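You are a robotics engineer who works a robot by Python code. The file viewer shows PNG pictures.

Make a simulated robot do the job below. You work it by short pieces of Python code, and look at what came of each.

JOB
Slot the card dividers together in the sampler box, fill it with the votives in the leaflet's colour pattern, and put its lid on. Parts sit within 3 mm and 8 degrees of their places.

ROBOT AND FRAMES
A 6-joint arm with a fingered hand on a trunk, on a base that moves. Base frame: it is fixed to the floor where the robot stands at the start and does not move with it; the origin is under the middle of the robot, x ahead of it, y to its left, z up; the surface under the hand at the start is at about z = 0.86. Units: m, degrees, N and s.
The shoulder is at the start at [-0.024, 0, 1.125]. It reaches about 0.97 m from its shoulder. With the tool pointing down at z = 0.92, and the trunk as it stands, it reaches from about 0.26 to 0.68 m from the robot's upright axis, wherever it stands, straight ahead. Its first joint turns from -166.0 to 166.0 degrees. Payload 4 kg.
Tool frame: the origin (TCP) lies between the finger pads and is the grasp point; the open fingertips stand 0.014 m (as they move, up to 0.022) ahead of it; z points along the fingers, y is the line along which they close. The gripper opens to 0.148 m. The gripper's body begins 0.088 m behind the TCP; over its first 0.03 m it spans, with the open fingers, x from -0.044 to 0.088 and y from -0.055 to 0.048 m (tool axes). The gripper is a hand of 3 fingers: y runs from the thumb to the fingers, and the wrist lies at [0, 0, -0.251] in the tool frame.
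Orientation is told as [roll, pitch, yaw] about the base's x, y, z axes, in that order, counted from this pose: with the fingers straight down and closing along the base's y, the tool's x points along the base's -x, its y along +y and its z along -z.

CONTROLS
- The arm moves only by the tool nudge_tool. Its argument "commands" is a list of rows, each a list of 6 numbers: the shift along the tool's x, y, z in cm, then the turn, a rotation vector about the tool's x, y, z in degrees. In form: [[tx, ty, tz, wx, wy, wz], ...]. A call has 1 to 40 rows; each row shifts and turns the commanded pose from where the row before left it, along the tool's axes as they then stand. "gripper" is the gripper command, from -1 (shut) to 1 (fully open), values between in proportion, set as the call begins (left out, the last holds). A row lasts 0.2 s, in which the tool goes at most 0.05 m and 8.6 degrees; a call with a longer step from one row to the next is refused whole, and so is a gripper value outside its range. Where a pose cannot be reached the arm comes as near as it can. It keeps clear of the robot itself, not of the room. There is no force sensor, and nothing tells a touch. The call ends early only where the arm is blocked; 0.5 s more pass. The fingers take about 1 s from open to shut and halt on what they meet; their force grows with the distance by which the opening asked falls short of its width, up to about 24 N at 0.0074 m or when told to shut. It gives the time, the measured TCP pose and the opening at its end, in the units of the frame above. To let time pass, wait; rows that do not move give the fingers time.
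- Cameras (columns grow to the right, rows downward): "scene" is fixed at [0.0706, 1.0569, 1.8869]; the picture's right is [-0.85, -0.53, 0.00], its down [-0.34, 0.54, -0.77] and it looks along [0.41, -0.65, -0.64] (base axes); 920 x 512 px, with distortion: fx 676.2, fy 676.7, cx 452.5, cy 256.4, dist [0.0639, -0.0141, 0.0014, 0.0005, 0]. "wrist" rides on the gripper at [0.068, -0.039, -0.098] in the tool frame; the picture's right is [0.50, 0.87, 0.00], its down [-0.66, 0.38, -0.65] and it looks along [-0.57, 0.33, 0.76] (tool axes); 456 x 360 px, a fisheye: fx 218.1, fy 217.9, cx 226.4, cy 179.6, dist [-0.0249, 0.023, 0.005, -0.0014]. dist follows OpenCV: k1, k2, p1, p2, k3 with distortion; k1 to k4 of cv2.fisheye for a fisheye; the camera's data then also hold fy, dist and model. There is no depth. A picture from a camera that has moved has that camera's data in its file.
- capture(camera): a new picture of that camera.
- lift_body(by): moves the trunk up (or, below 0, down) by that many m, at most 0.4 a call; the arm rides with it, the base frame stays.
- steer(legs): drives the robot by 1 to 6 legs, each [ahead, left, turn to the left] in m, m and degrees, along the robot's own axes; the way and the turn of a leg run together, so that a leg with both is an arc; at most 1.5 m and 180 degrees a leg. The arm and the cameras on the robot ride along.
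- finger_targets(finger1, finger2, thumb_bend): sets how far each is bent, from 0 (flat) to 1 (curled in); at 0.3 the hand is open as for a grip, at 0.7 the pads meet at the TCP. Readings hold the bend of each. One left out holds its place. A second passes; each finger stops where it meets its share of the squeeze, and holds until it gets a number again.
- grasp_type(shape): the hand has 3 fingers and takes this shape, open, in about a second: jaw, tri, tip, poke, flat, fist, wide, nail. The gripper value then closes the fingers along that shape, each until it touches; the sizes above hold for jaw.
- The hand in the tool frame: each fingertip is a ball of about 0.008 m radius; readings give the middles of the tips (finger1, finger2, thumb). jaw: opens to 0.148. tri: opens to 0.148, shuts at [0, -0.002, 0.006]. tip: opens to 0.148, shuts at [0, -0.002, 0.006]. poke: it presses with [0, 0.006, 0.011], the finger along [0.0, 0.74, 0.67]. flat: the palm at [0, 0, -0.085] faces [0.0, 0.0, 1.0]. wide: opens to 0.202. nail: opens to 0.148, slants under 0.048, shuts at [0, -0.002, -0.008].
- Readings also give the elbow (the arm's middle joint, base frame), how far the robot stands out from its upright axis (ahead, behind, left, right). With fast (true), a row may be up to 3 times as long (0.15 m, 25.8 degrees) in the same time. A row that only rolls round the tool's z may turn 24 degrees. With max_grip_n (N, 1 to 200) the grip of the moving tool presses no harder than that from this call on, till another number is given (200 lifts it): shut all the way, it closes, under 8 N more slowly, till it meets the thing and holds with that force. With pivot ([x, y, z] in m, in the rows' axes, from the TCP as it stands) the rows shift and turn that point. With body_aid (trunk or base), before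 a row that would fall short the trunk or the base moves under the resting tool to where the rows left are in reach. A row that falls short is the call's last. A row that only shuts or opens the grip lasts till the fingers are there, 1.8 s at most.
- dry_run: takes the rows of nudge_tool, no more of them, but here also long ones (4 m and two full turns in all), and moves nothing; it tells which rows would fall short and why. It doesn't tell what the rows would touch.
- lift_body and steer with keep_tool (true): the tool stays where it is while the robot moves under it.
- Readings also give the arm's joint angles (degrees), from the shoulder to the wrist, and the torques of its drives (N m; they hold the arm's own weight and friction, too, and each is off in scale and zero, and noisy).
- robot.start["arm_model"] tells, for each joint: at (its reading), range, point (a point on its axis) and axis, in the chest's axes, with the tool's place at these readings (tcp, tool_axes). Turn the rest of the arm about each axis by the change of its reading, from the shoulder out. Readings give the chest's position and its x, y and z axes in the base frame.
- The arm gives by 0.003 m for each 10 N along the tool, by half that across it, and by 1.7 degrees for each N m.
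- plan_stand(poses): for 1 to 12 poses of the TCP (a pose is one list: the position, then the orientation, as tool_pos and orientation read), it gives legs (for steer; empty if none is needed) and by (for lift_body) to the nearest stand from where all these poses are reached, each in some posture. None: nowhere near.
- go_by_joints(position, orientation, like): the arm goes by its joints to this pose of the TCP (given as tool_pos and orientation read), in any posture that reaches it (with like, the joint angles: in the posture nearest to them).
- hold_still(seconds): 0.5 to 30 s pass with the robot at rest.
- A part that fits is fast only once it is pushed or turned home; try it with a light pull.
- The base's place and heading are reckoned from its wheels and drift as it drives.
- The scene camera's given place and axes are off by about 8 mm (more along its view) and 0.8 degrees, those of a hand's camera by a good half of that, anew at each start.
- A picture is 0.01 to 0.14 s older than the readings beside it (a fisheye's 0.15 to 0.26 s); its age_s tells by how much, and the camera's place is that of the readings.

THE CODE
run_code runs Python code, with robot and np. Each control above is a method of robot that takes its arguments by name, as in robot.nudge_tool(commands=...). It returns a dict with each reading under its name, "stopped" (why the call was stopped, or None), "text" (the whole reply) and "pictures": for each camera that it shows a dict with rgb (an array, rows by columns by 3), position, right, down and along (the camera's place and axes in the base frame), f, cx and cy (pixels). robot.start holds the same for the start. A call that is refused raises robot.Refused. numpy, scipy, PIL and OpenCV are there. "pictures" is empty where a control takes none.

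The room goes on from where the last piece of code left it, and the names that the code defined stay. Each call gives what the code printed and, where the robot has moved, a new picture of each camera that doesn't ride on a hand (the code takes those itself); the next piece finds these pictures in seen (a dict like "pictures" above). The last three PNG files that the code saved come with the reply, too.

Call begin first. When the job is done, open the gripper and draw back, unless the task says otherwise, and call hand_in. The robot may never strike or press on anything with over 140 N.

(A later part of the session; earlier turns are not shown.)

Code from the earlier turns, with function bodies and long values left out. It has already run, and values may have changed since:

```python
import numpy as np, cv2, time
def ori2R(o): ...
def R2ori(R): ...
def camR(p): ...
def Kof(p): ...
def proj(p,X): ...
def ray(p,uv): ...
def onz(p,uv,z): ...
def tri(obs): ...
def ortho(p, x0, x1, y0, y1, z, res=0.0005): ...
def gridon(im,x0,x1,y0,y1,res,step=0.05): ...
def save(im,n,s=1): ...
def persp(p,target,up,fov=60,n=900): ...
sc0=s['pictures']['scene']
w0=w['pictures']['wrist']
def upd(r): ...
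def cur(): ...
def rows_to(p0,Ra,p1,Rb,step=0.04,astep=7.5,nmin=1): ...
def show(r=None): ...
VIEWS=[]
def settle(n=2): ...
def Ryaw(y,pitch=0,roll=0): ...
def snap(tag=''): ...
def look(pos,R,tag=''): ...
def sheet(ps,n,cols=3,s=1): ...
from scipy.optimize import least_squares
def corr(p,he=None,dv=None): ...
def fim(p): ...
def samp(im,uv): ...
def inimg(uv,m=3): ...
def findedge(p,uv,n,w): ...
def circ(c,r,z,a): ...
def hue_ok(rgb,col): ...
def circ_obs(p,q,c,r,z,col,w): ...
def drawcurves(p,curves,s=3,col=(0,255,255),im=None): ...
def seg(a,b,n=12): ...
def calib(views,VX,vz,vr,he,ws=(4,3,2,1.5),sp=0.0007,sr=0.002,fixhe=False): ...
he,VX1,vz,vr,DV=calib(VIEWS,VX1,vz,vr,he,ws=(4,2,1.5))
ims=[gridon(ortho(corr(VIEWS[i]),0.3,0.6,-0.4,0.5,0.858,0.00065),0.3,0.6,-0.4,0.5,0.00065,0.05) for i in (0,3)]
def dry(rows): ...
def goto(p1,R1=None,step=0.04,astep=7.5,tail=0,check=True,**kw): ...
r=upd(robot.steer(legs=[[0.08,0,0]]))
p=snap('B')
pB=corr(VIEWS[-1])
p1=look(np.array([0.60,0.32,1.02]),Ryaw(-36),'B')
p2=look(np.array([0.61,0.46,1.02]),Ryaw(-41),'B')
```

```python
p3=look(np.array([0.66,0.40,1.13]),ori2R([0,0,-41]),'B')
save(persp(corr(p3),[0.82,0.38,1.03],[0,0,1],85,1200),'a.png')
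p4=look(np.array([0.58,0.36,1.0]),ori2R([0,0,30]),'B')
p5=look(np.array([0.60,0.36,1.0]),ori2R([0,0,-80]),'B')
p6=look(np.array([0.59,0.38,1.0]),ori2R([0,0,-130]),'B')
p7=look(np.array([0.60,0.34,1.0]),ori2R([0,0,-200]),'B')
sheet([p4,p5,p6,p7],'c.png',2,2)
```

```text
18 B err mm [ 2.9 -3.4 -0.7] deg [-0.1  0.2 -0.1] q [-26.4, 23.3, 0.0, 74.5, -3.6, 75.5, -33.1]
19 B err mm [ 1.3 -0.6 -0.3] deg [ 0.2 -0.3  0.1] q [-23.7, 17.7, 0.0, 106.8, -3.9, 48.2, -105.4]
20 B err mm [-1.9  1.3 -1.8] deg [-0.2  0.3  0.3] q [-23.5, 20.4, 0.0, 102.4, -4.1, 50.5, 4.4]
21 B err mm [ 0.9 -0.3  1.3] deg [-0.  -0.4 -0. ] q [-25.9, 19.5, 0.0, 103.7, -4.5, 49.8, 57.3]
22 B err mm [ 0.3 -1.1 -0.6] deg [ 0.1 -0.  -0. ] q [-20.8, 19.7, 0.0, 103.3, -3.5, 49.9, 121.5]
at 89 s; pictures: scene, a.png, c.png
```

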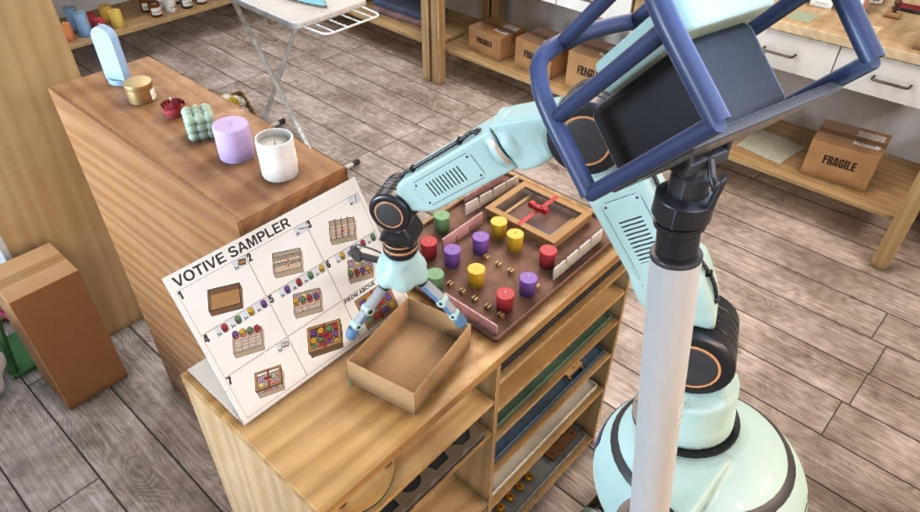

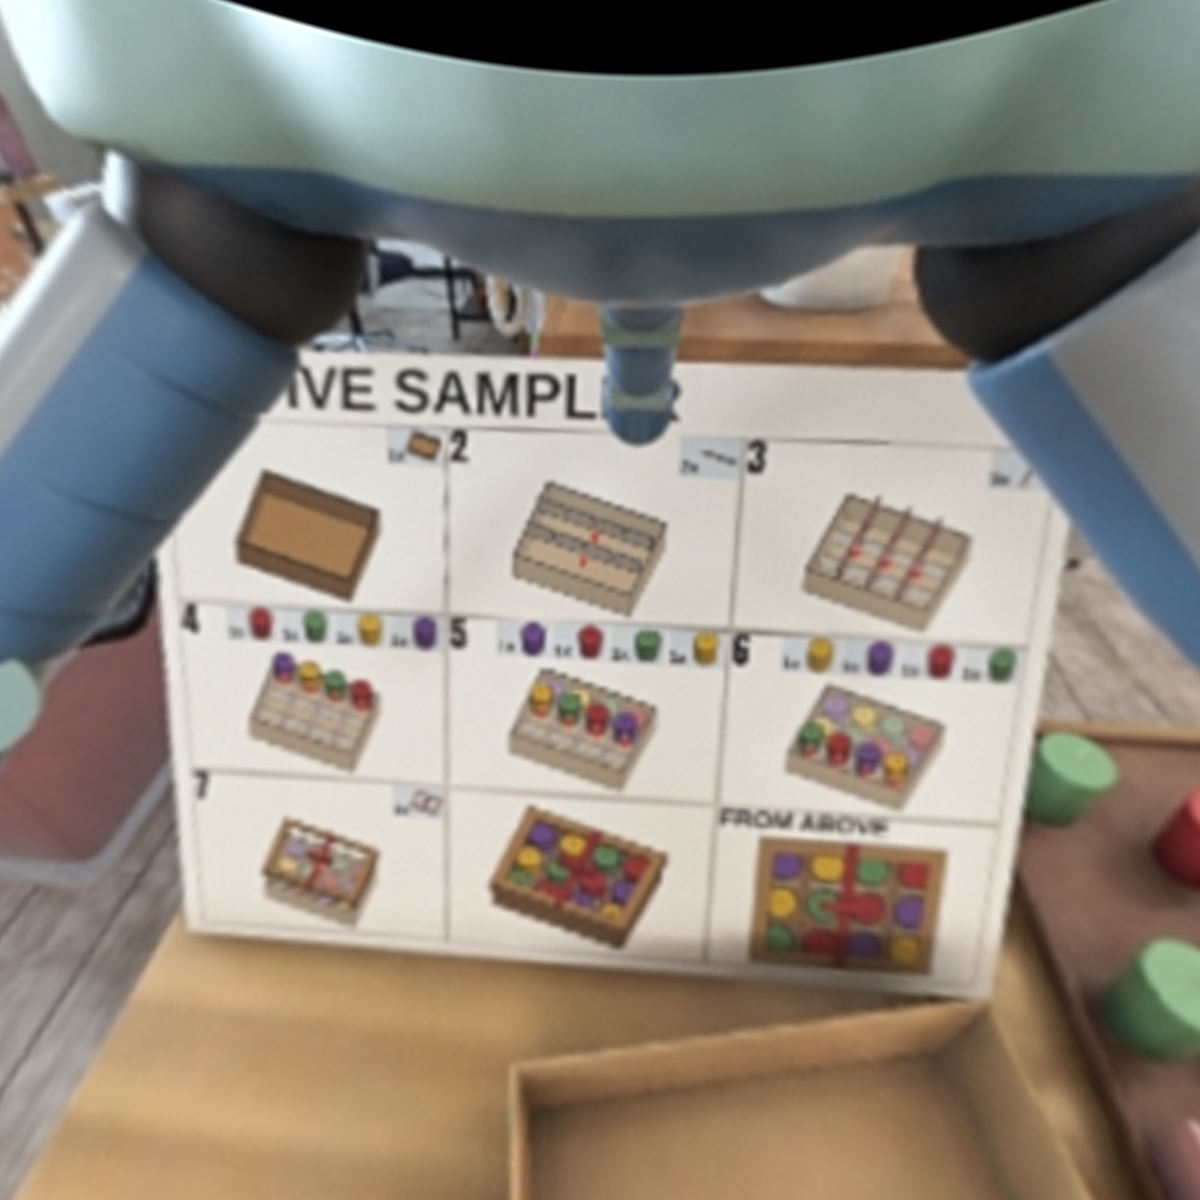

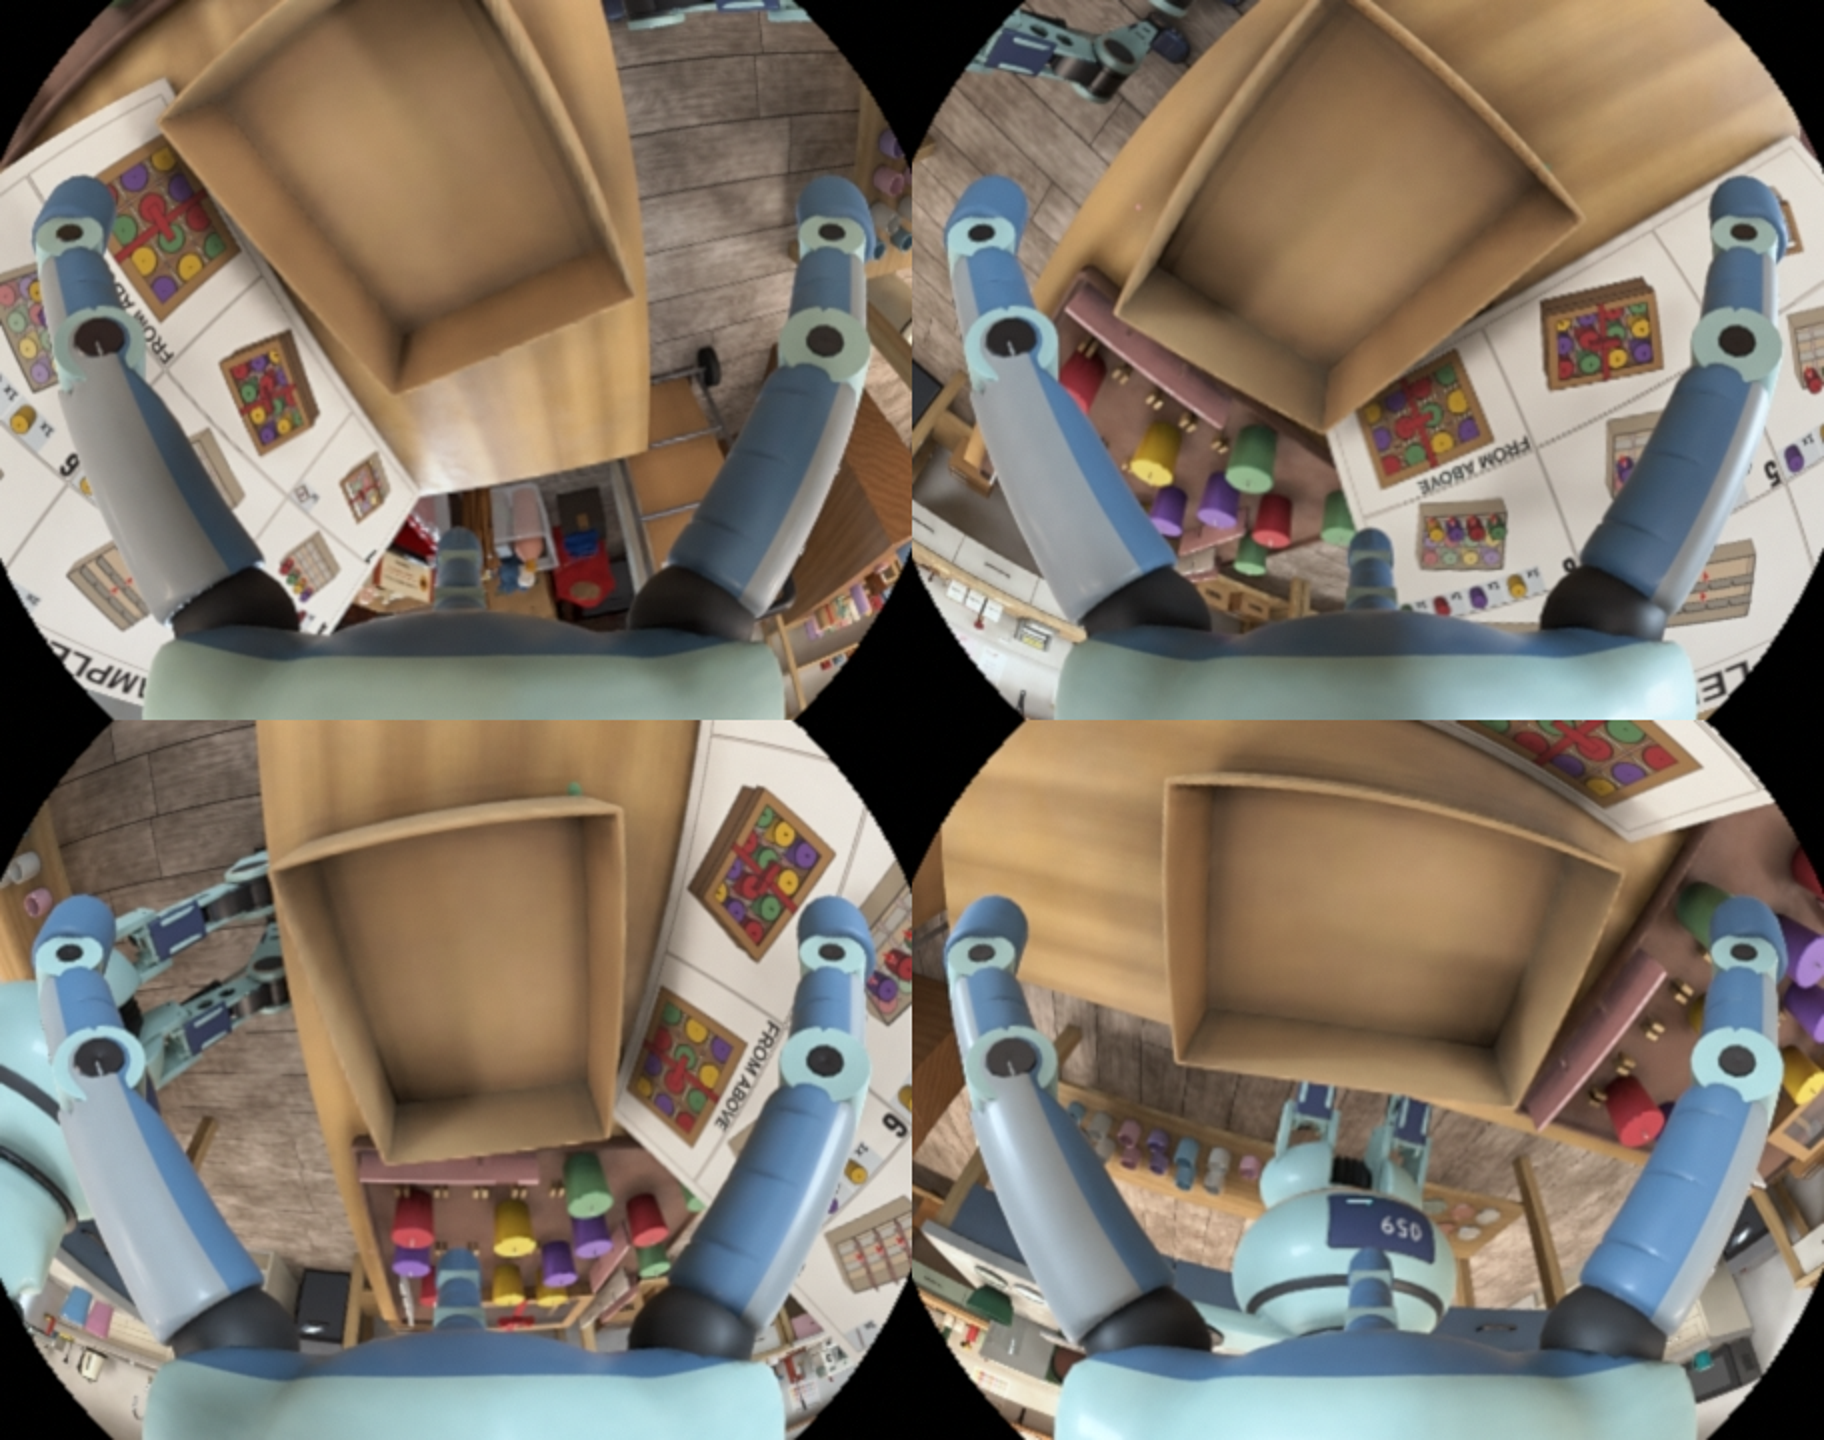

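```python
V=VIEWS
c1=tri([(corr(V[16]),(248/2,76/2)),(corr(V[20]),((1115-912)/2,315/2)),(corr(V[21]),(385/2,(1163-720)/2)),(corr(V[22]),((1516-912)/2,(1108-720)/2))])
c2=tri([(corr(V[16]),(688/2,38/2)),(corr(V[19]),(634/2,297/2)),(corr(V[21]),(270/2,(868-720)/2)),(corr(V[22]),((1176-912)/2,(1063-720)/2))])
c3=tri([(corr(V[16]),(659/2,305/2)),(corr(V[19]),(398/2,393/2)),(corr(V[20]),((1582-912)/2,217/2)),(corr(V[21]),(622/2,(808-720)/2)),(corr(V[22]),((1165-912)/2,(778-720)/2))])
c4=tri([(corr(V[16]),(320/2,330/2)),(corr(V[19]),(160/2,122/2)),(corr(V[20]),((1326-912)/2,430/2)),(corr(V[21]),(613/2,(1135-720)/2)),(corr(V[22]),((1622-912)/2,(872-720)/2))])
for c in (c1,c2,c3,c4): print(c)
lib4=r'''
def fingermask(p,uv):
    # True where not hidden by fingers (rough: blue/mint/dark colours near the fingers)
    c=samp(fim(p),uv); return ~((c[...,2]>c[...,0]+8)&(c[...,1]>c[...,0]+3))
def fitlines(views,model,x0,sig,ws=(4,2.5,1.5),gmin=6,sp=0.0006,sr=0.0015,free_views=True,verbose=True,filt=None):
    # model(x,campos,view)-> list of (A,B,n) ; the list's make-up is fixed with x0 for every round
    x0=np.array(x0,float); nx=len(x0); nv=len(views); sig=np.array(sig,float)
    x=np.r_[x0,np.zeros(6*nv)]
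    Q=lambda x,i: corr(views[i],None,x[nx+6*i:nx+6*i+6])
    for w in ws:
        obs=[]; cams=[]
        for i,p in enumerate(views):
            q=Q(x,i); cams.append((q['position'].copy(),x[:nx].copy())); S=model(x[:nx],cams[i],p)
            X=np.vstack([seg(A,B,n) for A,B,n in S]); T=np.vstack([np.tile(np.array(B)-A,(n,1))/np.linalg.norm(np.array(B)-A) for A,B,n in S])
            uv=proj(q,X); t=proj(q,X+T*1e-4)-uv; t/=np.linalg.norm(t,axis=1)[:,None]; n=np.c_[t[:,1],-t[:,0]]
            e,g=findedge(p,uv,n,w); ok=inimg(e)&(g>gmin)&fingermask(p,e+2.5*n)&fingermask(p,e-2.5*n)
            if filt is not None: ok&=filt(p,e,n)
            obs.append((ok,e[ok],n[ok]))
        def f(x):
            out=[]
            for i,p in enumerate(views):
                ok,e,n=obs[i]
                if not ok.any(): continue
                X=np.vstack([seg(A,B,m) for A,B,m in model(x[:nx],cams[i],p)])[ok]
                d=((proj(Q(x,i),X)-e)*n).sum(1); out.append(np.sign(d)*np.sqrt(np.log1p((d/0.5)**2)))
            dv=x[nx:].reshape(-1,6); k=1 if free_views else 1000
            return np.r_[np.concatenate(out),(x[:nx]-x0)/sig,(dv[:,:3]/sp*k).ravel(),(dv[:,3:]/sr*k).ravel()]
        R=least_squares(f,x,x_scale=0.001,max_nfev=10); x=R.x
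    if verbose: print('n',[int(o[0].sum()) for o in obs],'rms',round(float(np.sqrt(np.mean(R.fun**2))),2))
    return x[:nx],x[nx:].reshape(-1,6)
def frame(cx,cy,yaw):
    ex=np.array([np.cos(yaw),np.sin(yaw),0]); ey=np.array([-np.sin(yaw),np.cos(yaw),0]); c=np.array([cx,cy,0.])
    return lambda u,v,z: c+u*ex+v*ey+np.array([0,0,z])
def boxmodel(x,cam,p):
    cx,cy,yaw,a,b,t,zt,zb=x; F=frame(cx,cy,yaw); cp,xr=cam; d=cp-np.array([xr[0],xr[1],0])
    cu=d[0]*np.cos(xr[2])+d[1]*np.sin(xr[2]); cv=-d[0]*np.sin(xr[2])+d[1]*np.cos(xr[2]); S=[]
    for s in (1,-1):
        if s*cu<xr[3]-0.003: S.append((F(s*a,-b+.008,zt),F(s*a,b-.008,zt),24))
        if s*cu>xr[3]-0.002: S.append((F(s*(a-t),-b+.008,zt),F(s*(a-t),b-.008,zt),24))
        if s*cv<xr[4]-0.003: S.append((F(-a+.008,s*b,zt),F(a-.008,s*b,zt),18))
        if s*cv>xr[4]-0.002: S.append((F(-a+.008,s*(b-t),zt),F(a-.008,s*(b-t),zt),18))
        if s*cu>xr[3]+0.03: S.append((F(s*a,-b+.008,zb),F(s*a,b-.008,zb),24))
        if s*cv>xr[4]+0.03: S.append((F(-a+.008,s*b,zb),F(a-.008,s*b,zb),18))
    return S
def rect(F,a,b,z): return np.vstack([seg(F(a,b,z),F(a,-b,z)),seg(F(a,-b,z),F(-a,-b,z)),seg(F(-a,-b,z),F(-a,b,z)),seg(F(-a,b,z),F(a,b,z))])
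def boxcurves(x):
    cx,cy,yaw,a,b,t,zt,zb=x; F=frame(cx,cy,yaw); return [rect(F,a,b,zt),rect(F,a-t,b-t,zt),rect(F,a-t,b-t,zb+t)]
'''
open('lib4.py','w').write(lib4); exec(lib4)
C=np.array([c[0] for c in (c1,c2,c3,c4)]); m=C.mean(0); ex=(C[2]+C[3]-C[0]-C[1])/2; ey=(C[1]+C[2]-C[0]-C[3])/2
x0=[m[0],m[1],np.arctan2(ex[1],ex[0]),np.linalg.norm(ex)/2,np.linalg.norm(ey)/2,0.003,m[2],0.86]; print(np.array(x0))
vs=[V[i] for i in (15,16,17,19,20,21,22)]
BX,dv=fitlines(vs,boxmodel,x0,[.01,.01,.05,.01,.01,.003,.01,.01],ws=(2.5,1.5,1.25)); print(BX,np.degrees(BX[2])); print(np.c_[dv[:,:3]*1000,np.degrees(dv[:,3:])])
sheet([drawcurves(corr(vs[i],None,dv[i]),boxcurves(BX),2) for i in (0,1,4,6)],'a.png',2)
```

```text
(array([0.5166, 0.2342, 0.9216]), [[-1.2, -0.5], [0.5, -0.7], [0.9, 1.1], [-1.2, -0.4]])
(array([0.5174, 0.4351, 0.9214]), [[-0.4, 0.6], [0.3, -0.6], [-0.8, 1.1], [-1.1, -0.7]])
(array([0.6669, 0.4348, 0.9201]), [[-1.3, -1.1], [-2.7, 1.0], [1.5, -1.0], [-2.1, 0.3], [-1.3, 0.9]])
(array([0.6667, 0.2349, 0.9207]), [[1.1, -0.2], [-2.8, 0.2], [0.0, 0.4], [-2.7, 0.3], [-0.9, -2.2]])
[0.5919 0.3347 0.0014 0.0749 0.1002 0.003  0.921  0.86  ]
n [105, 77, 86, 64, 60, 77, 54] rms 0.47
[ 0.5917  0.3349 -0.0073  0.076   0.1     0.0018  0.9217  0.8572] -0.4192153480432074
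[[-0.4247  0.0534  0.7888  0.0747  0.0527  0.0232]
 [-0.6449  1.315  -0.2608  0.0566  0.059   0.0127]
 [-0.7149 -1.1607 -0.5558  0.0008  0.033  -0.0274]
 [ 0.6041  0.3382  0.3794  0.0539  0.0276  0.0038]
 [ 0.3977  0.066  -0.5449 -0.0119 -0.0025  0.0156]
 [-0.1417 -0.7608 -0.5191  0.0652  0.0018 -0.0395]
 [ 0.9256  0.1484  0.7199  0.0209  0.0289  0.0166]]
at 89 s; pictures: a.png
```

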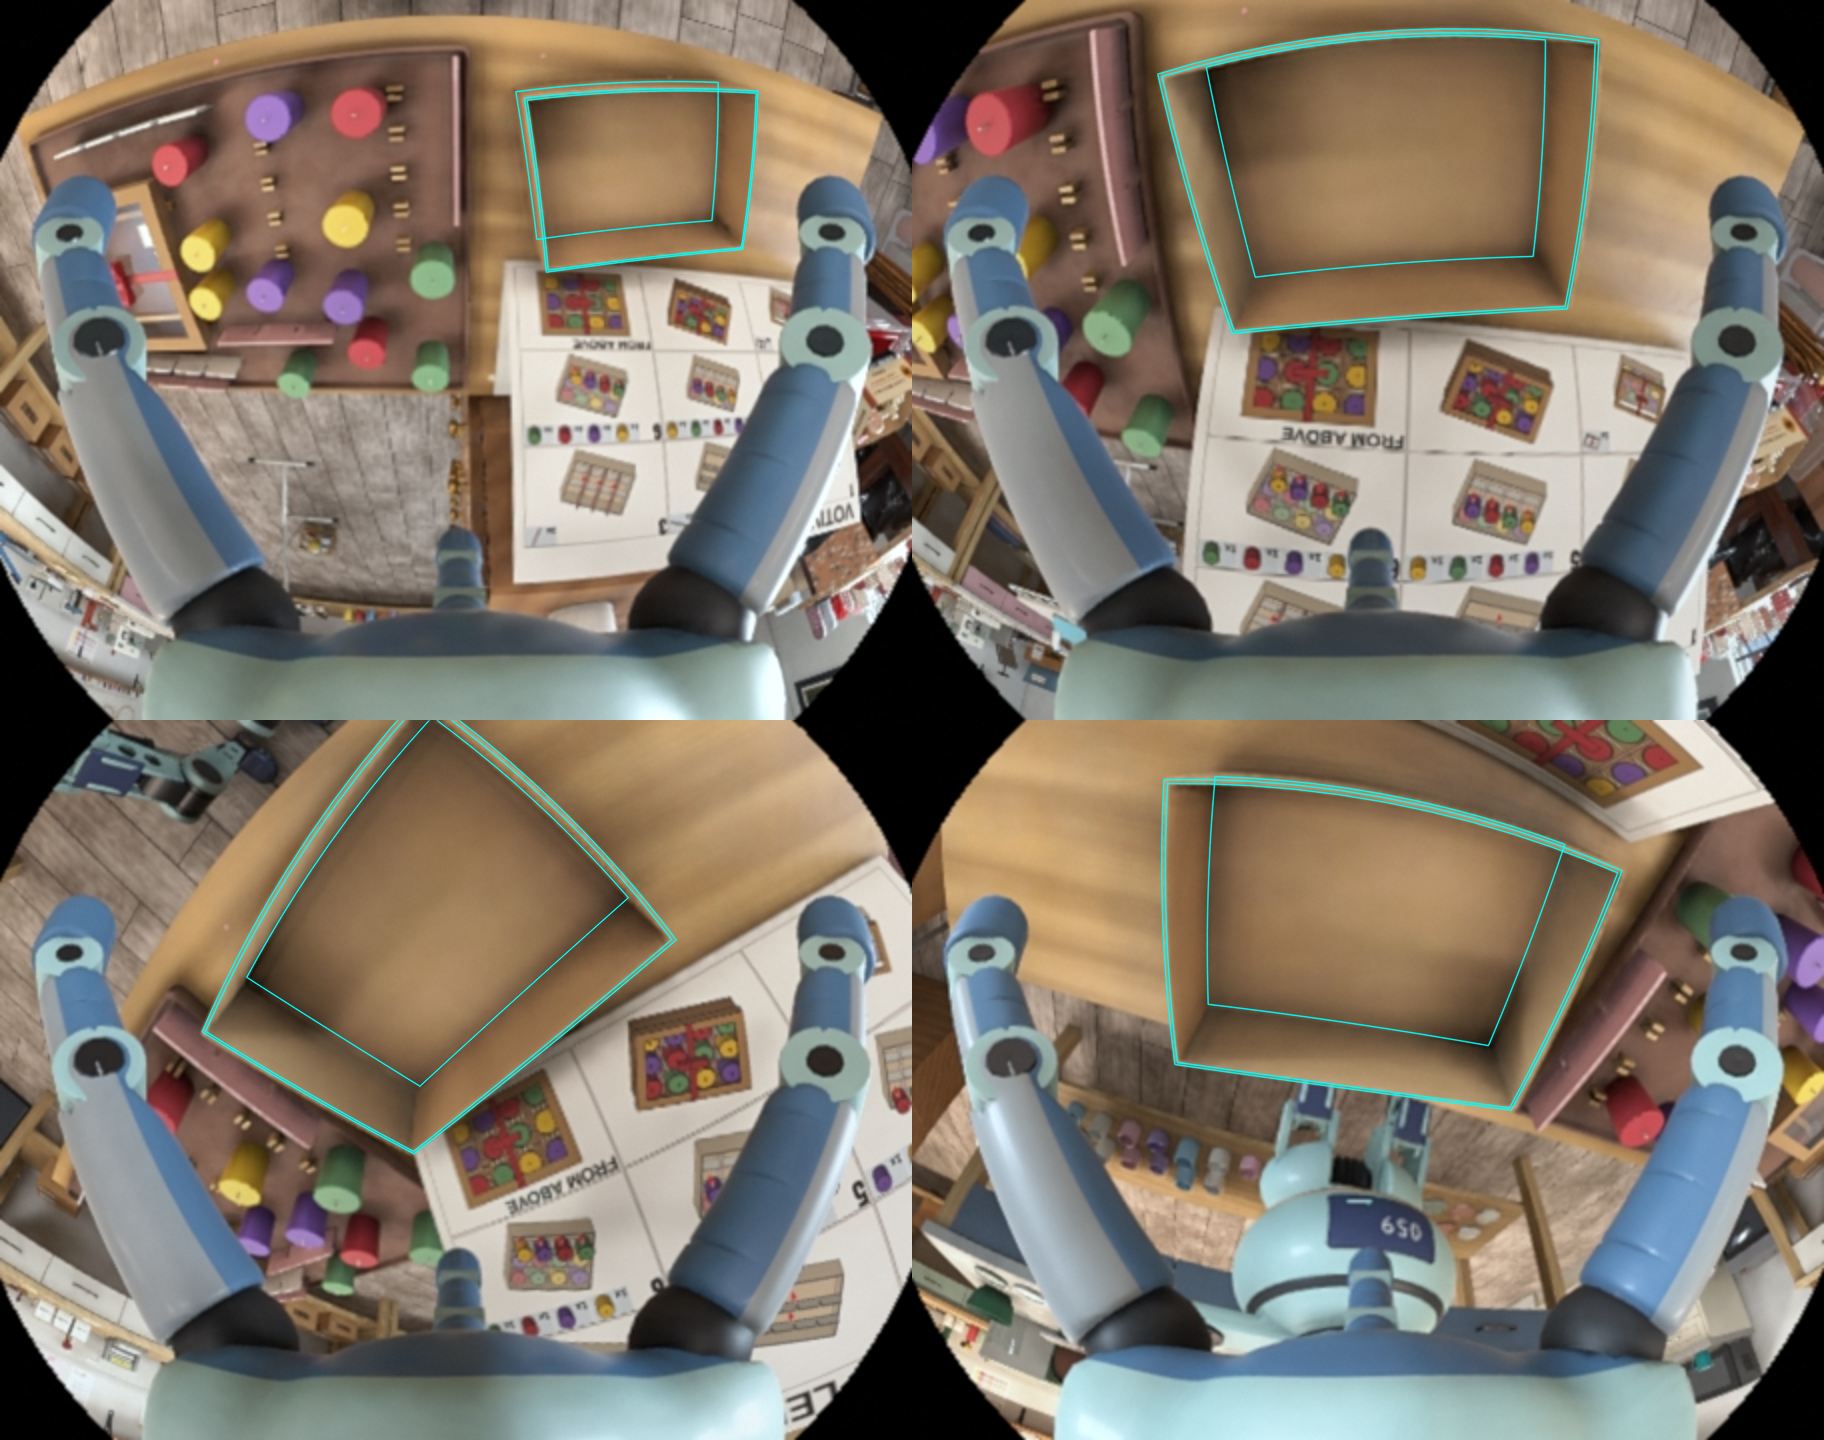

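```python
n0=len(VIEWS)
look(np.array([0.56,0.22,1.02]),Ryaw(-131),'B')
look(np.array([0.545,0.20,0.975]),Ryaw(-131),'B')
look(np.array([0.55,0.17,0.98]),Ryaw(-41),'B')
look(np.array([0.55,0.13,0.97]),Ryaw(49),'B')
sheet(VIEWS[n0:],'a.png',2,2)
save(persp(corr(VIEWS[-1]),[0.55,0.18,0.885],[0,0,1],65,1200)[300:900],'b.png')
save(persp(corr(VIEWS[-3]),[0.55,0.18,0.885],[0,0,1],65,1200)[300:900],'c.png')
```

```text
23 B err mm [-1.4  2.   1.6] deg [ 0.   0.5 -0. ] q [-5.9, 12.0, 0.0, 110.6, -1.0, 50.4, 36.3]
24 B err mm [ 0.3 -1.2  0.1] deg [-0.3 -0.2 -0.1] q [-2.5, 14.7, 0.0, 116.1, -0.7, 41.5, 32.8]
25 B err mm [ 1.3  0.4 -1.4] deg [ 0.2 -0.4 -0.2] q [1.1, 15.4, 0.0, 113.8, 0.5, 42.9, -61.5]
26 B err mm [-1.1 -1.5 -0.7] deg [ 0.2  0.4 -0.1] q [6.3, 17.9, 0.0, 111.8, 1.4, 43.2, -157.5]
at 101 s; pictures: scene, a.png, b.png, c.png
```

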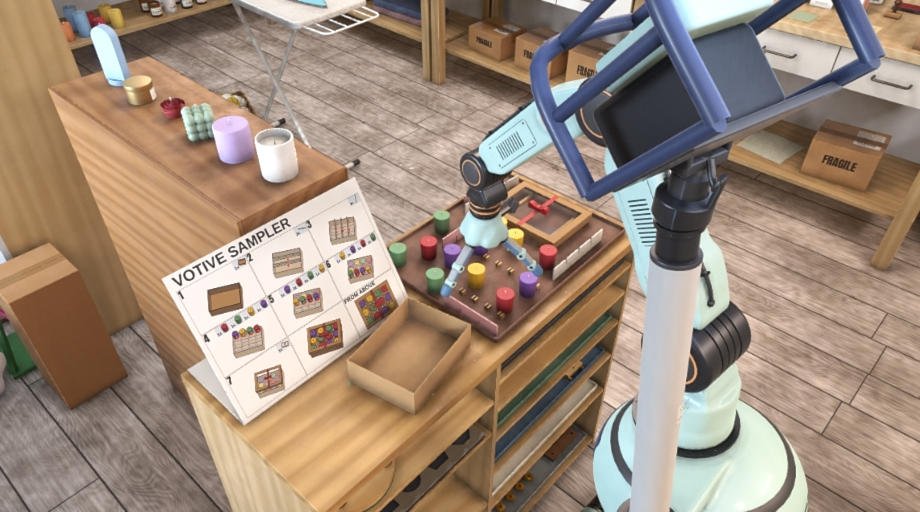

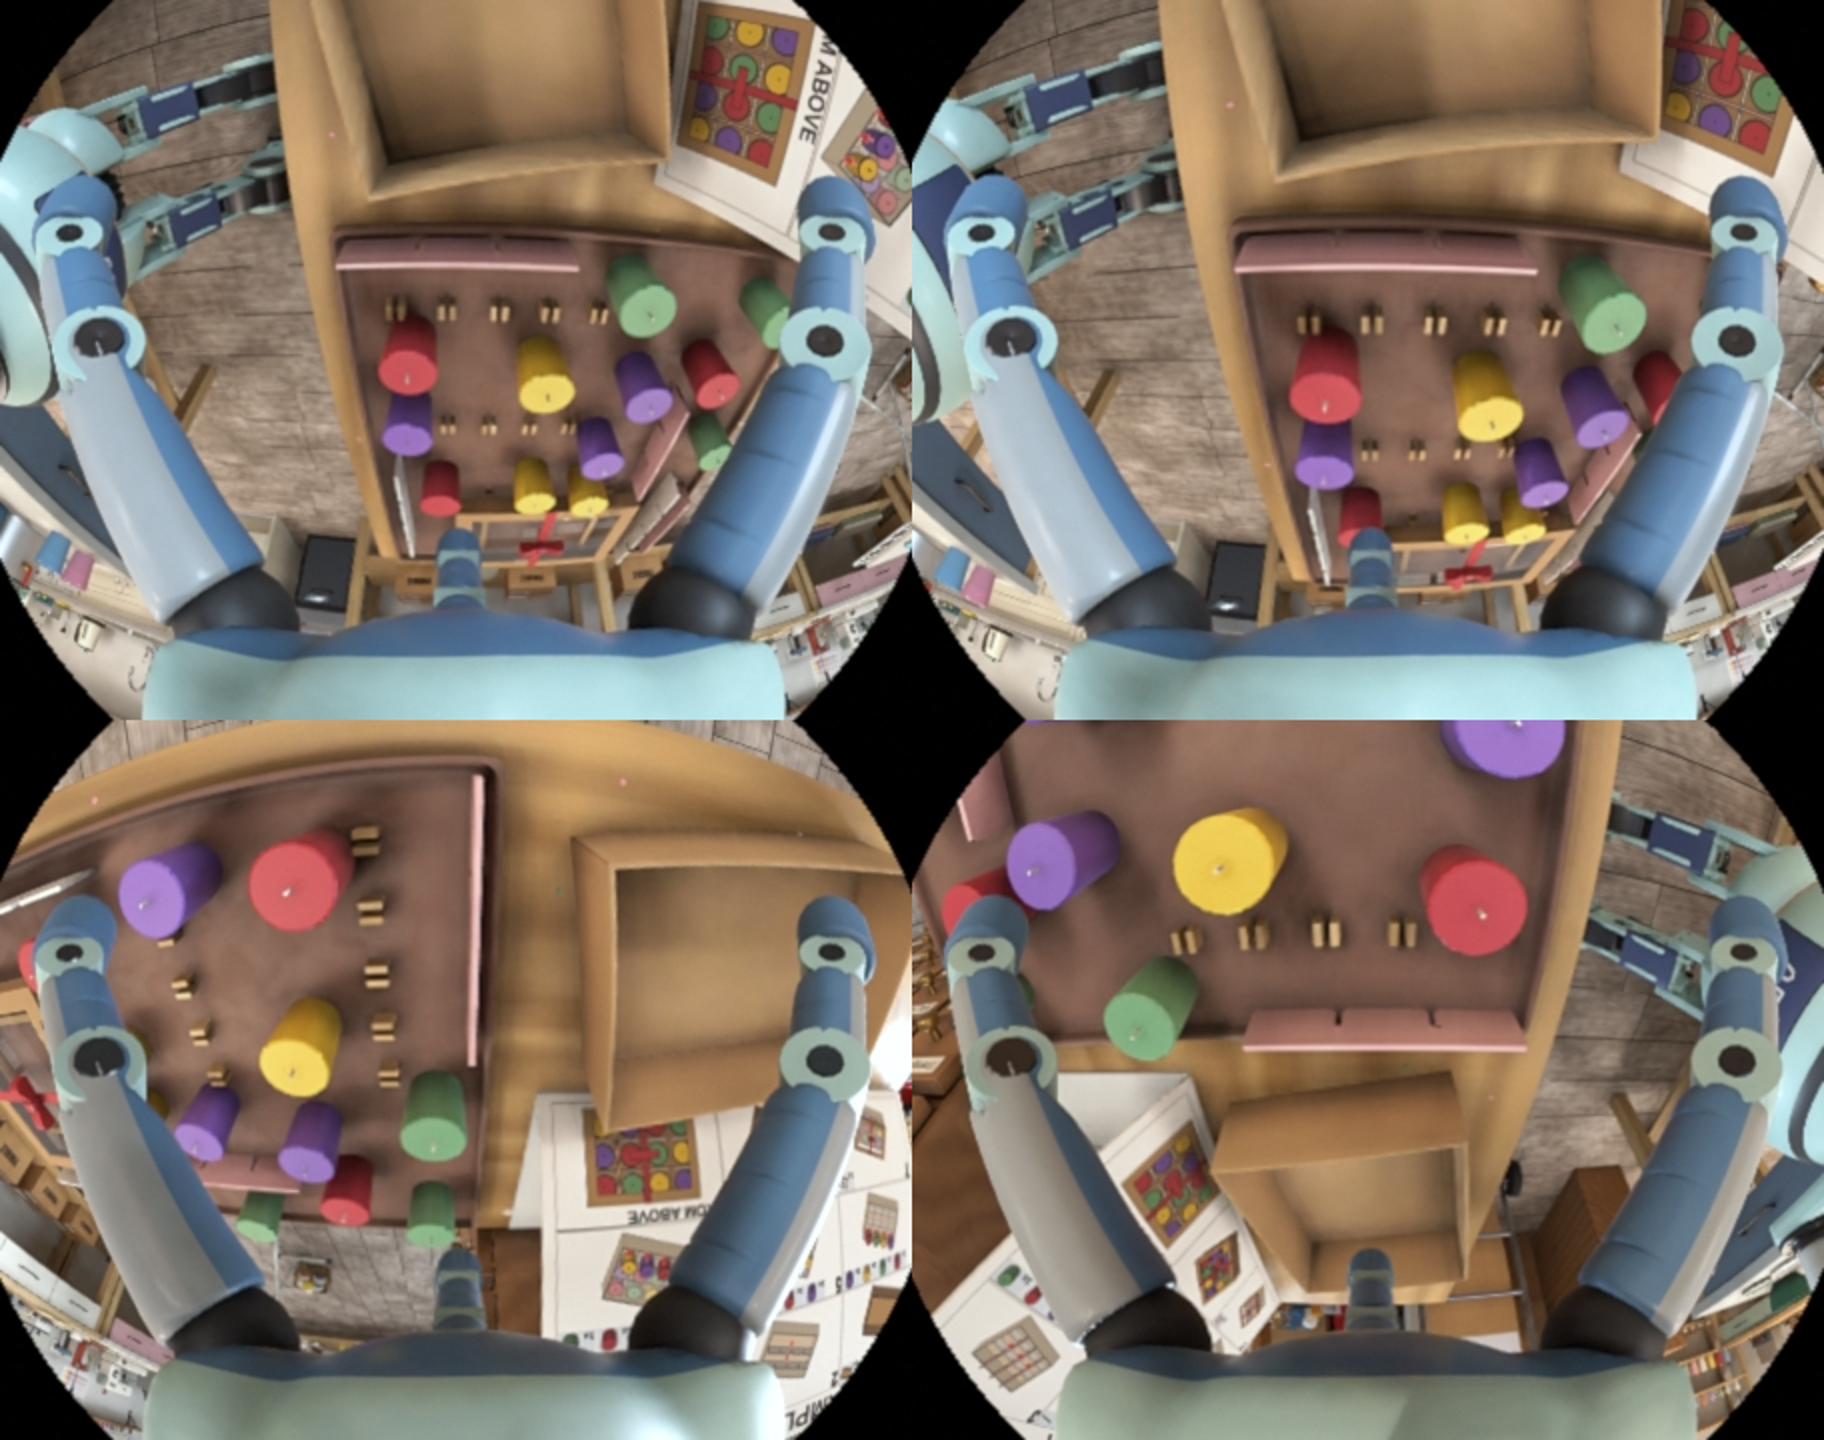

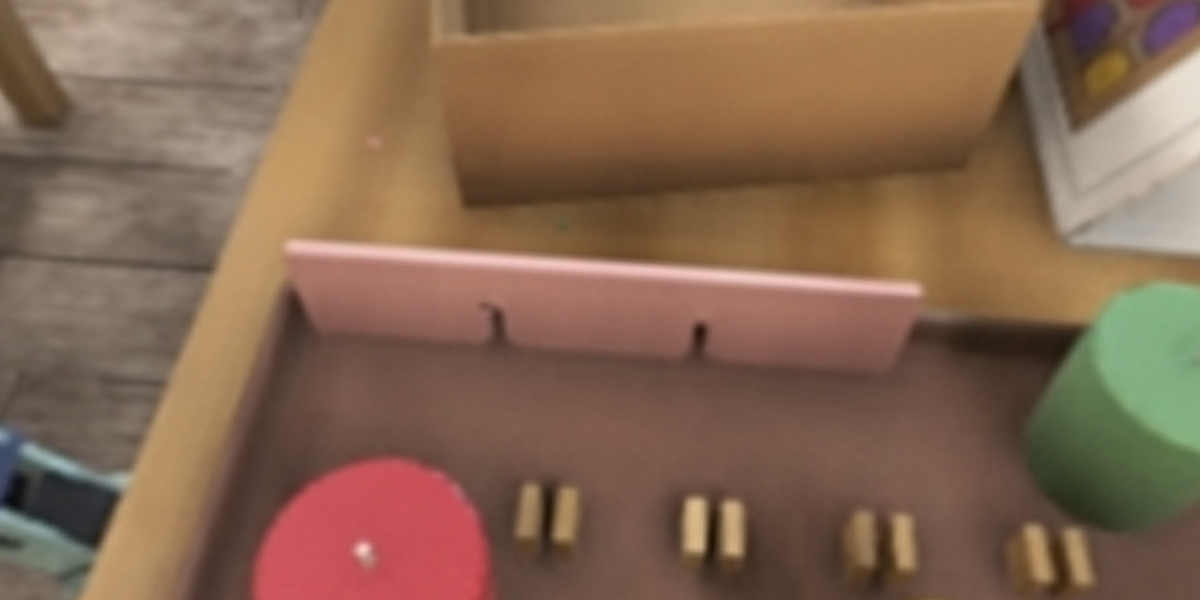

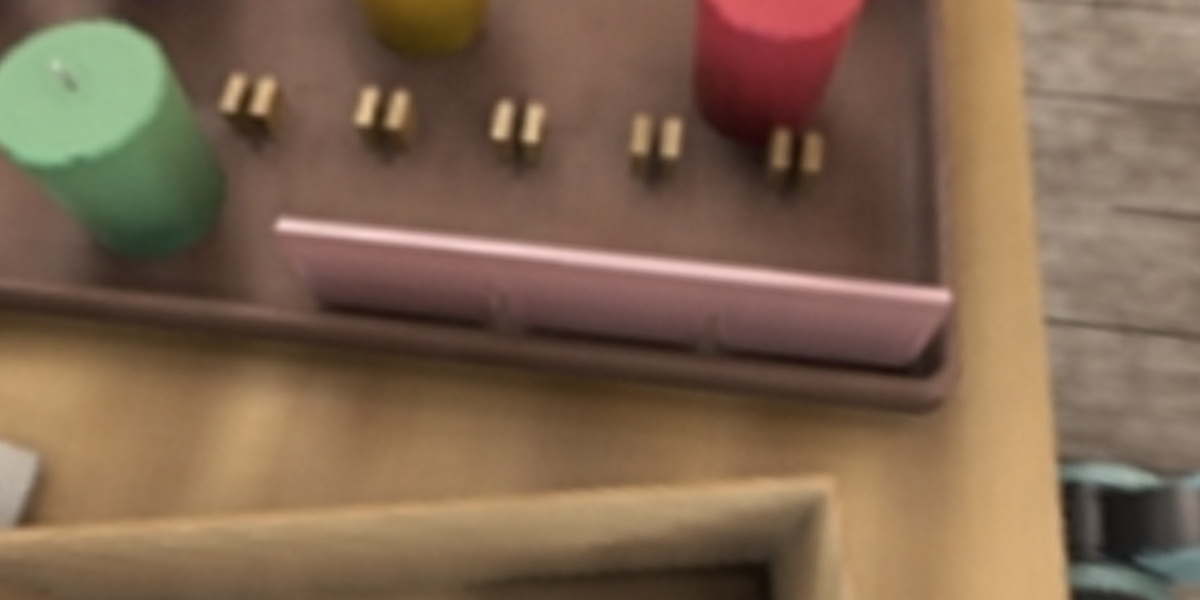

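```python
lib5=r'''
def platemodel(x,cam,p):
    cx,cy,yaw,hl,th,zt,zb=x[:7]; lean=x[7] if len(x)>7 else 0; F0=frame(cx,cy,yaw); cp,xr=cam; d=cp-np.array([xr[0],xr[1],0])
    F=lambda u,v,z: F0(u,v+lean*(z-zt),z)
    cu=d[0]*np.cos(xr[2])+d[1]*np.sin(xr[2]); cv=-d[0]*np.sin(xr[2])+d[1]*np.cos(xr[2]); s=1 if cv>0 else -1; S=[]
    e=0.005
    if abs(cv)>0.025:
        S.append((F(-hl+e,-s*th/2,zt),F(hl-e,-s*th/2,zt),24))
        S.append((F(-hl+e,s*th/2,zb),F(hl-e,s*th/2,zb),24))
        for k in (1,-1):
            v=s*th/2 if k*cu<xr[3] else -s*th/2
            S.append((F(k*hl,v,zb+0.008),F(k*hl,v,zt-0.004),8))
    elif abs(cv)<0.002:
        S.append((F(-hl+e,-th/2,zt),F(hl-e,-th/2,zt),24)); S.append((F(-hl+e,th/2,zt),F(hl-e,th/2,zt),24))
    else:
        S.append((F(-hl+e,-s*th/2,zt),F(hl-e,-s*th/2,zt),24))
    return S
def platecurves(x):
    cx,cy,yaw,hl,th,zt,zb=x[:7]; F=frame(cx,cy,yaw); return [rect(F,hl,th/2,zt),rect(F,hl,th/2,zb)]
def planeview(q,O,eu,ev,u0,u1,v0,v1,res):
    us=np.arange(u0,u1,res); vs=np.arange(v1,v0,-res); U,W=np.meshgrid(us,vs)
    P=np.array(O)+U.reshape(-1,1)*np.array(eu)+W.reshape(-1,1)*np.array(ev); uv=proj(q,P).astype(np.float32)
    return cv2.remap(q['rgb'],uv[:,0].reshape(U.shape),uv[:,1].reshape(U.shape),cv2.INTER_CUBIC)
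def faceview(q,x,u=0.105,res=0.00015,z0=0.85,z1=0.915):
    F=frame(*x[:3]); eu=F(1,0,0)-F(0,0,0); ev=F(0,1,0)-F(0,0,0); s=np.sign((q['position']-F(0,0,0))@ev)
    im=planeview(q,F(0,s*x[4]/2,0),eu,[0,0,1],-u,u,z0,z1,res).copy()
    for k in range(-10,11):
        c=int(round((k*0.01+u)/res)); cv2.line(im,(c,0),(c,14 if k%5 else 28),(0,255,255),1)
    for z in np.arange(np.ceil(z0*100)/100,z1,0.01):
        r=int(round((z1-z)/res)); cv2.line(im,(0,r),(20,r),(0,255,255),1); cv2.putText(im,'%.2f'%z,(22,r+4),0,0.4,(0,255,255),1)
    return im
'''
open('lib5.py','w').write(lib5); exec(lib5)
a1=tri([(corr(V[23]),(337/2,267/2)),(corr(V[24]),((1236-912)/2,270/2)),(corr(V[25]),(478/2,(775-720)/2)),(corr(V[26]),((1526-912)/2,(1048-720)/2))])
a2=tri([(corr(V[23]),(578/2,268/2)),(corr(V[24]),((1537-912)/2,271/2)),(corr(V[25]),(472/2,(1065-720)/2)),(corr(V[26]),((1244-912)/2,(1048-720)/2))])
print(a1,a2); m=(a1[0]+a2[0])/2; d=a2[0]-a1[0]
x0=[m[0],m[1],np.arctan2(d[1],d[0]),np.linalg.norm(d)/2,0.003,m[2],0.863]
vs=[V[i] for i in (16,23,24,25,26)]
S1,dv=fitlines(vs,platemodel,x0,[.01,.01,.05,.01,.002,.01,.01],ws=(2,1.25,1.0)); print(S1,np.degrees(S1[2]))
sheet([faceview(corr(vs[i],None,dv[i]),S1) for i in (0,2,4)],'a.png',1)
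```

```text
(array([0.4783, 0.1922, 0.9009]), [[-1.4, -0.5], [-0.1, -0.3], [-1.2, 2.5], [0.4, -0.1]]) (array([0.6197, 0.1644, 0.9007]), [[-0.9, -0.7], [-0.2, -0.3], [-0.8, 0.8], [-0.6, 0.3]])
n [56, 54, 58, 24, 40] rms 0.4
[ 0.5492  0.1781 -0.1999  0.0721  0.0062  0.8986  0.8632] -11.453036866338639
at 101 s; pictures: a.png
```

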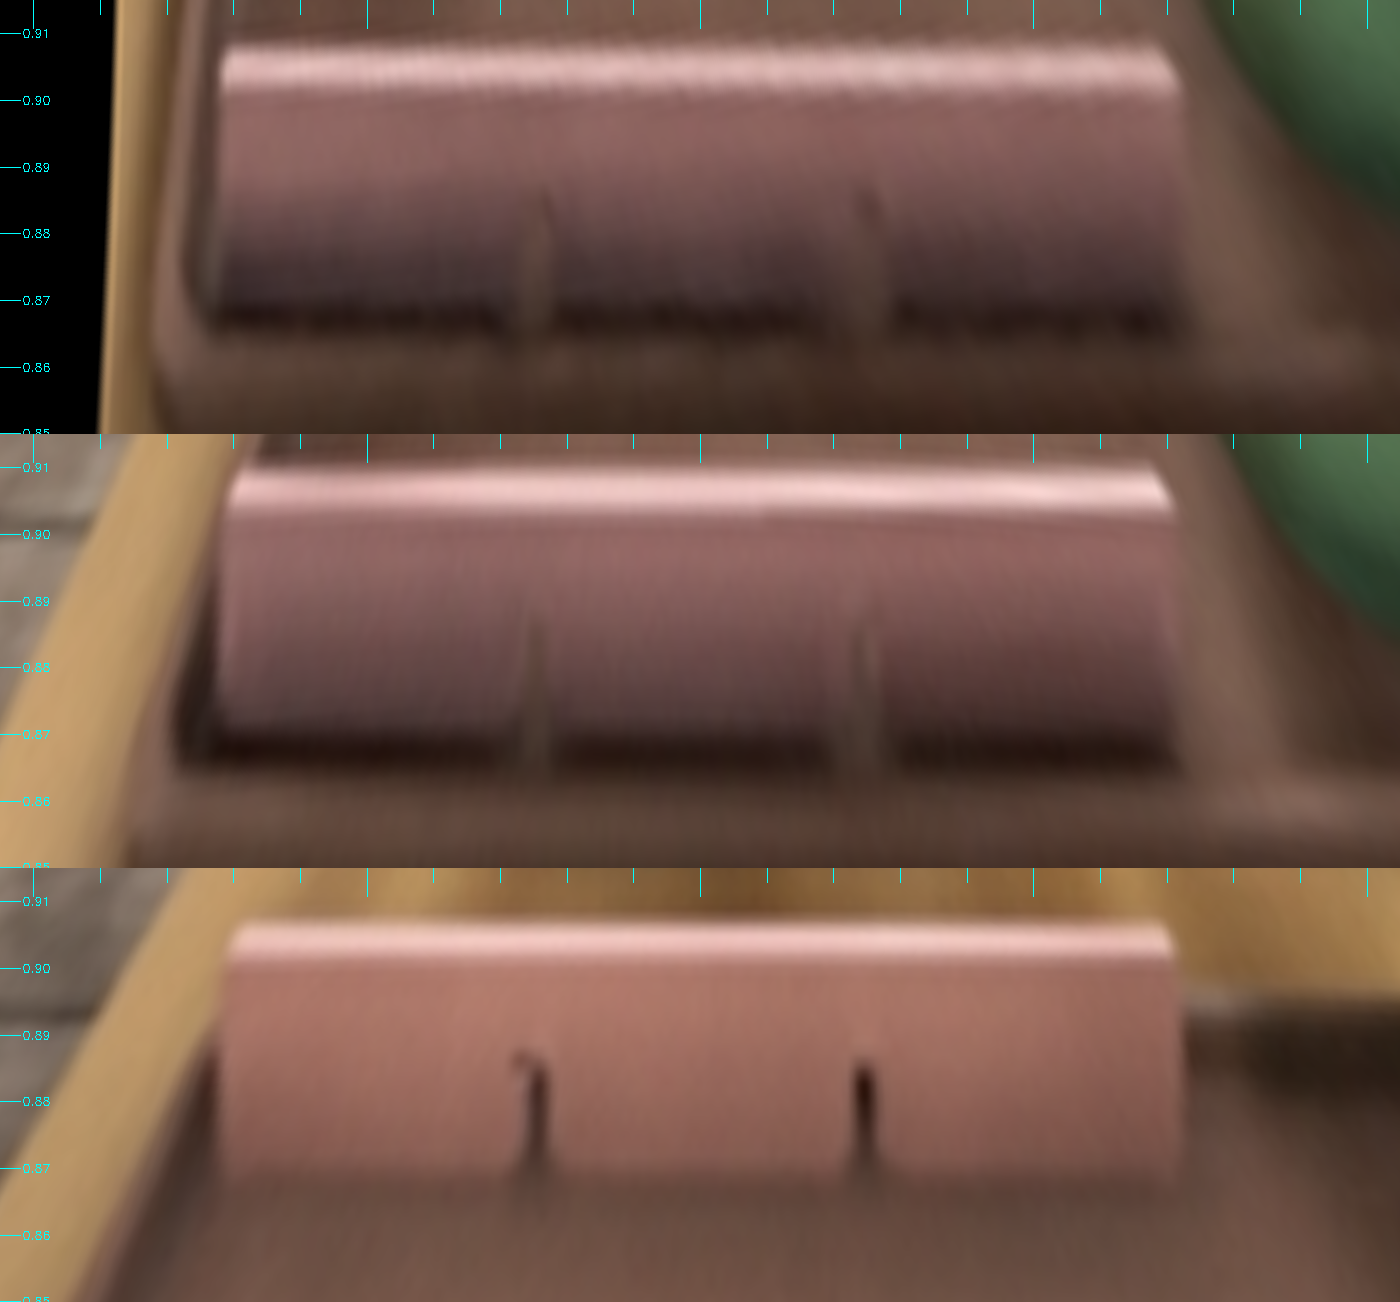

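```python
def profile(q,x,z,u0=-0.05,u1=0.05,w=0.012,res=0.0001):
    F=frame(*x[:3]); im=planeview(q,F(0,0,z),F(1,0,0)-F(0,0,0),F(0,1,0)-F(0,0,0),u0,u1,-w,w,res).astype(float)
    return np.arange(w,-w,-res),im.mean(1)
import matplotlib; matplotlib.use('Agg'); import matplotlib.pyplot as plt
fig,ax=plt.subplots(figsize=(12,6))
for i in (15,16,23,24,25,26):
    v,pr=profile(corr(V[i]),S1,0.901); ax.plot(v*1000,pr[:,0],label=str(i))
ax.legend(); ax.grid(); fig.savefig('a.png')
goto([0.52,0.12,1.08],Ryaw(-11))
ims=[]
for sh in ('jaw','tip','tri','nail'):
    upd(robot.grasp_type(shape=sh))
    for g in (0,-0.5,-0.75,-0.9,-1):
        r=upd(robot.nudge_tool(commands=[[0]*6]*4,gripper=g)); print(sh,g,r['gripper_width'],r['bend'],r['fingertips'])
        if g in(-0.75,-1): ims.append(snap('hand'))
sheet(ims,'b.png',4)
```

```text
Traceback (most recent call last):
  File "code16", line 5, in <module>
    import matplotlib; matplotlib.use('Agg'); import matplotlib.pyplot as plt
    ^^^^^^^^^^^^^^^^^
ModuleNotFoundError: No module named 'matplotlib'
at 101 s; pictures: none, as the robot has not moved
```

```python
def plot(curves,n,xr,yr,W=1200,H=600,xs=1):
    im=np.full((H,W,3),255,np.uint8); cols=[(255,0,0),(0,160,0),(0,0,255),(200,150,0),(200,0,200),(0,170,170),(0,0,0),(128,128,128)]
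    for x in np.arange(np.ceil(xr[0]/xs)*xs,xr[1],xs):
        c=int((x-xr[0])/(xr[1]-xr[0])*W); cv2.line(im,(c,0),(c,H),(220,220,220)); cv2.putText(im,'%g'%round(x,4),(c+2,H-4),0,0.4,(0,0,0))
    for k,(x,y,l) in enumerate(curves):
        P=np.c_[(np.array(x)-xr[0])/(xr[1]-xr[0])*W,H-(np.array(y)-yr[0])/(yr[1]-yr[0])*H]; cv2.polylines(im,[np.round(P*16).astype(np.int32)],False,cols[k%8],1,cv2.LINE_AA,4); cv2.putText(im,l,(5,15+15*k),0,0.5,cols[k%8])
    save(im,n)
cs=[]
for i in (15,16,23,24,25,26):
    v,pr=profile(corr(V[i]),S1,0.901); cs.append((v*1000,pr[:,0],str(i)))
plot(cs,'a.png',(-12,12),(0,256))
goto([0.52,0.12,1.08],Ryaw(-11))
ims=[]
for sh in ('jaw','tip','tri','nail'):
    upd(robot.grasp_type(shape=sh))
    for g in (0,-0.5,-0.75,-0.9,-1):
        r=upd(robot.nudge_tool(commands=[[0]*6]*4,gripper=g)); print(sh,g,r['gripper_width'],r['bend'],r['fingertips'])
        if g in(-0.75,-1): ims.append(snap('hand'))
sheet(ims,'b.png',4)
```

```text
jaw 0 0.0742 [0.5, 0.5, 0.5] [[0.0392, 0.022, 0.0057], [-0.0391, 0.0216, 0.0058], [0.0001, -0.0448, 0.006]]
jaw -0.5 0.0366 [0.6, 0.6, 0.6] [[0.0233, 0.0125, 0.0068], [-0.0219, 0.0125, 0.0056], [-0.0004, -0.0261, 0.0057]]
jaw -0.75 0.0182 [0.65, 0.66, 0.65] [[0.0138, 0.008, 0.0051], [-0.0144, 0.0078, 0.0049], [0.0, -0.0172, 0.0064]]
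jaw -0.9 0.008 [0.68, 0.68, 0.68] [[0.0091, 0.0062, 0.0056], [-0.0103, 0.006, 0.0055], [0.0002, -0.012, 0.0048]]
jaw -1 0.0001 [0.71, 0.71, 0.7] [[0.0055, 0.0028, 0.0062], [-0.0044, 0.0033, 0.004], [-0.0001, -0.0061, 0.006]]
tip 0 0.0739 [0.5, 0.5, 0.5] [[0.0385, 0.0232, 0.0058], [-0.0379, 0.0219, 0.0058], [-0.0003, -0.0454, 0.0065]]
tip -0.5 0.0364 [0.6, 0.6, 0.6] [[0.0231, 0.0134, 0.0062], [-0.0229, 0.0127, 0.0059], [-0.0001, -0.0253, 0.0054]]
tip -0.75 0.0188 [0.65, 0.65, 0.65] [[0.0148, 0.0096, 0.006], [-0.0155, 0.0082, 0.0067], [0.0, -0.0172, 0.0061]]
tip -0.9 0.0073 [0.69, 0.69, 0.68] [[0.0102, 0.0047, 0.0048], [-0.0082, 0.0053, 0.0062], [-0.0001, -0.0122, 0.0061]]
tip -1 0.0 [0.71, 0.71, 0.7] [[0.0048, 0.0036, 0.005], [-0.0051, 0.0037, 0.0063], [-0.0003, -0.0045, 0.0063]]
tri 0 0.0741 [0.5, 0.5, 0.5] [[0.0383, 0.0227, 0.006], [-0.0392, 0.0223, 0.0056], [0.0002, -0.045, 0.0057]]
tri -0.5 0.0371 [0.6, 0.6, 0.6] [[0.0232, 0.0129, 0.0063], [-0.0226, 0.0127, 0.0056], [-0.0006, -0.0261, 0.0055]]
tri -0.75 0.0183 [0.65, 0.65, 0.65] [[0.0146, 0.0091, 0.0064], [-0.0152, 0.009, 0.006], [-0.0001, -0.0171, 0.0061]]
tri -0.9 0.0085 [0.68, 0.68, 0.68] [[0.0095, 0.0057, 0.0062], [-0.0099, 0.0051, 0.0053], [-0.0001, -0.012, 0.0063]]
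tri -1 0.0 [0.71, 0.71, 0.7] [[0.0045, 0.0045, 0.0046], [-0.0051, 0.0031, 0.0042], [-0.0005, -0.0048, 0.0057]]
nail 0 0.0737 [0.5, 0.51, 0.5] [[0.039, 0.0229, 0.0058], [-0.0382, 0.0222, 0.0055], [0.0, -0.045, 0.006]]
nail -0.5 0.0369 [0.64, 0.64, 0.53] [[0.0228, 0.0133, -0.0084], [-0.0231, 0.0128, -0.008], [0.0004, -0.0269, -0.0083]]
nail -0.75 0.0179 [0.71, 0.71, 0.58] [[0.0138, 0.0077, -0.0078], [-0.0156, 0.0089, -0.0085], [0.0002, -0.0164, -0.0083]]
nail -0.9 0.0067 [0.73, 0.73, 0.62] [[0.0103, 0.0063, -0.0078], [-0.0103, 0.0057, -0.007], [0.0, -0.0109, -0.0076]]
nail -1 0.0002 [0.75, 0.75, 0.84] [[0.0047, 0.0039, -0.0097], [-0.005, 0.004, -0.0086], [0.0004, -0.005, -0.0093]]
at 141 s; pictures: scene, a.png, b.png
```

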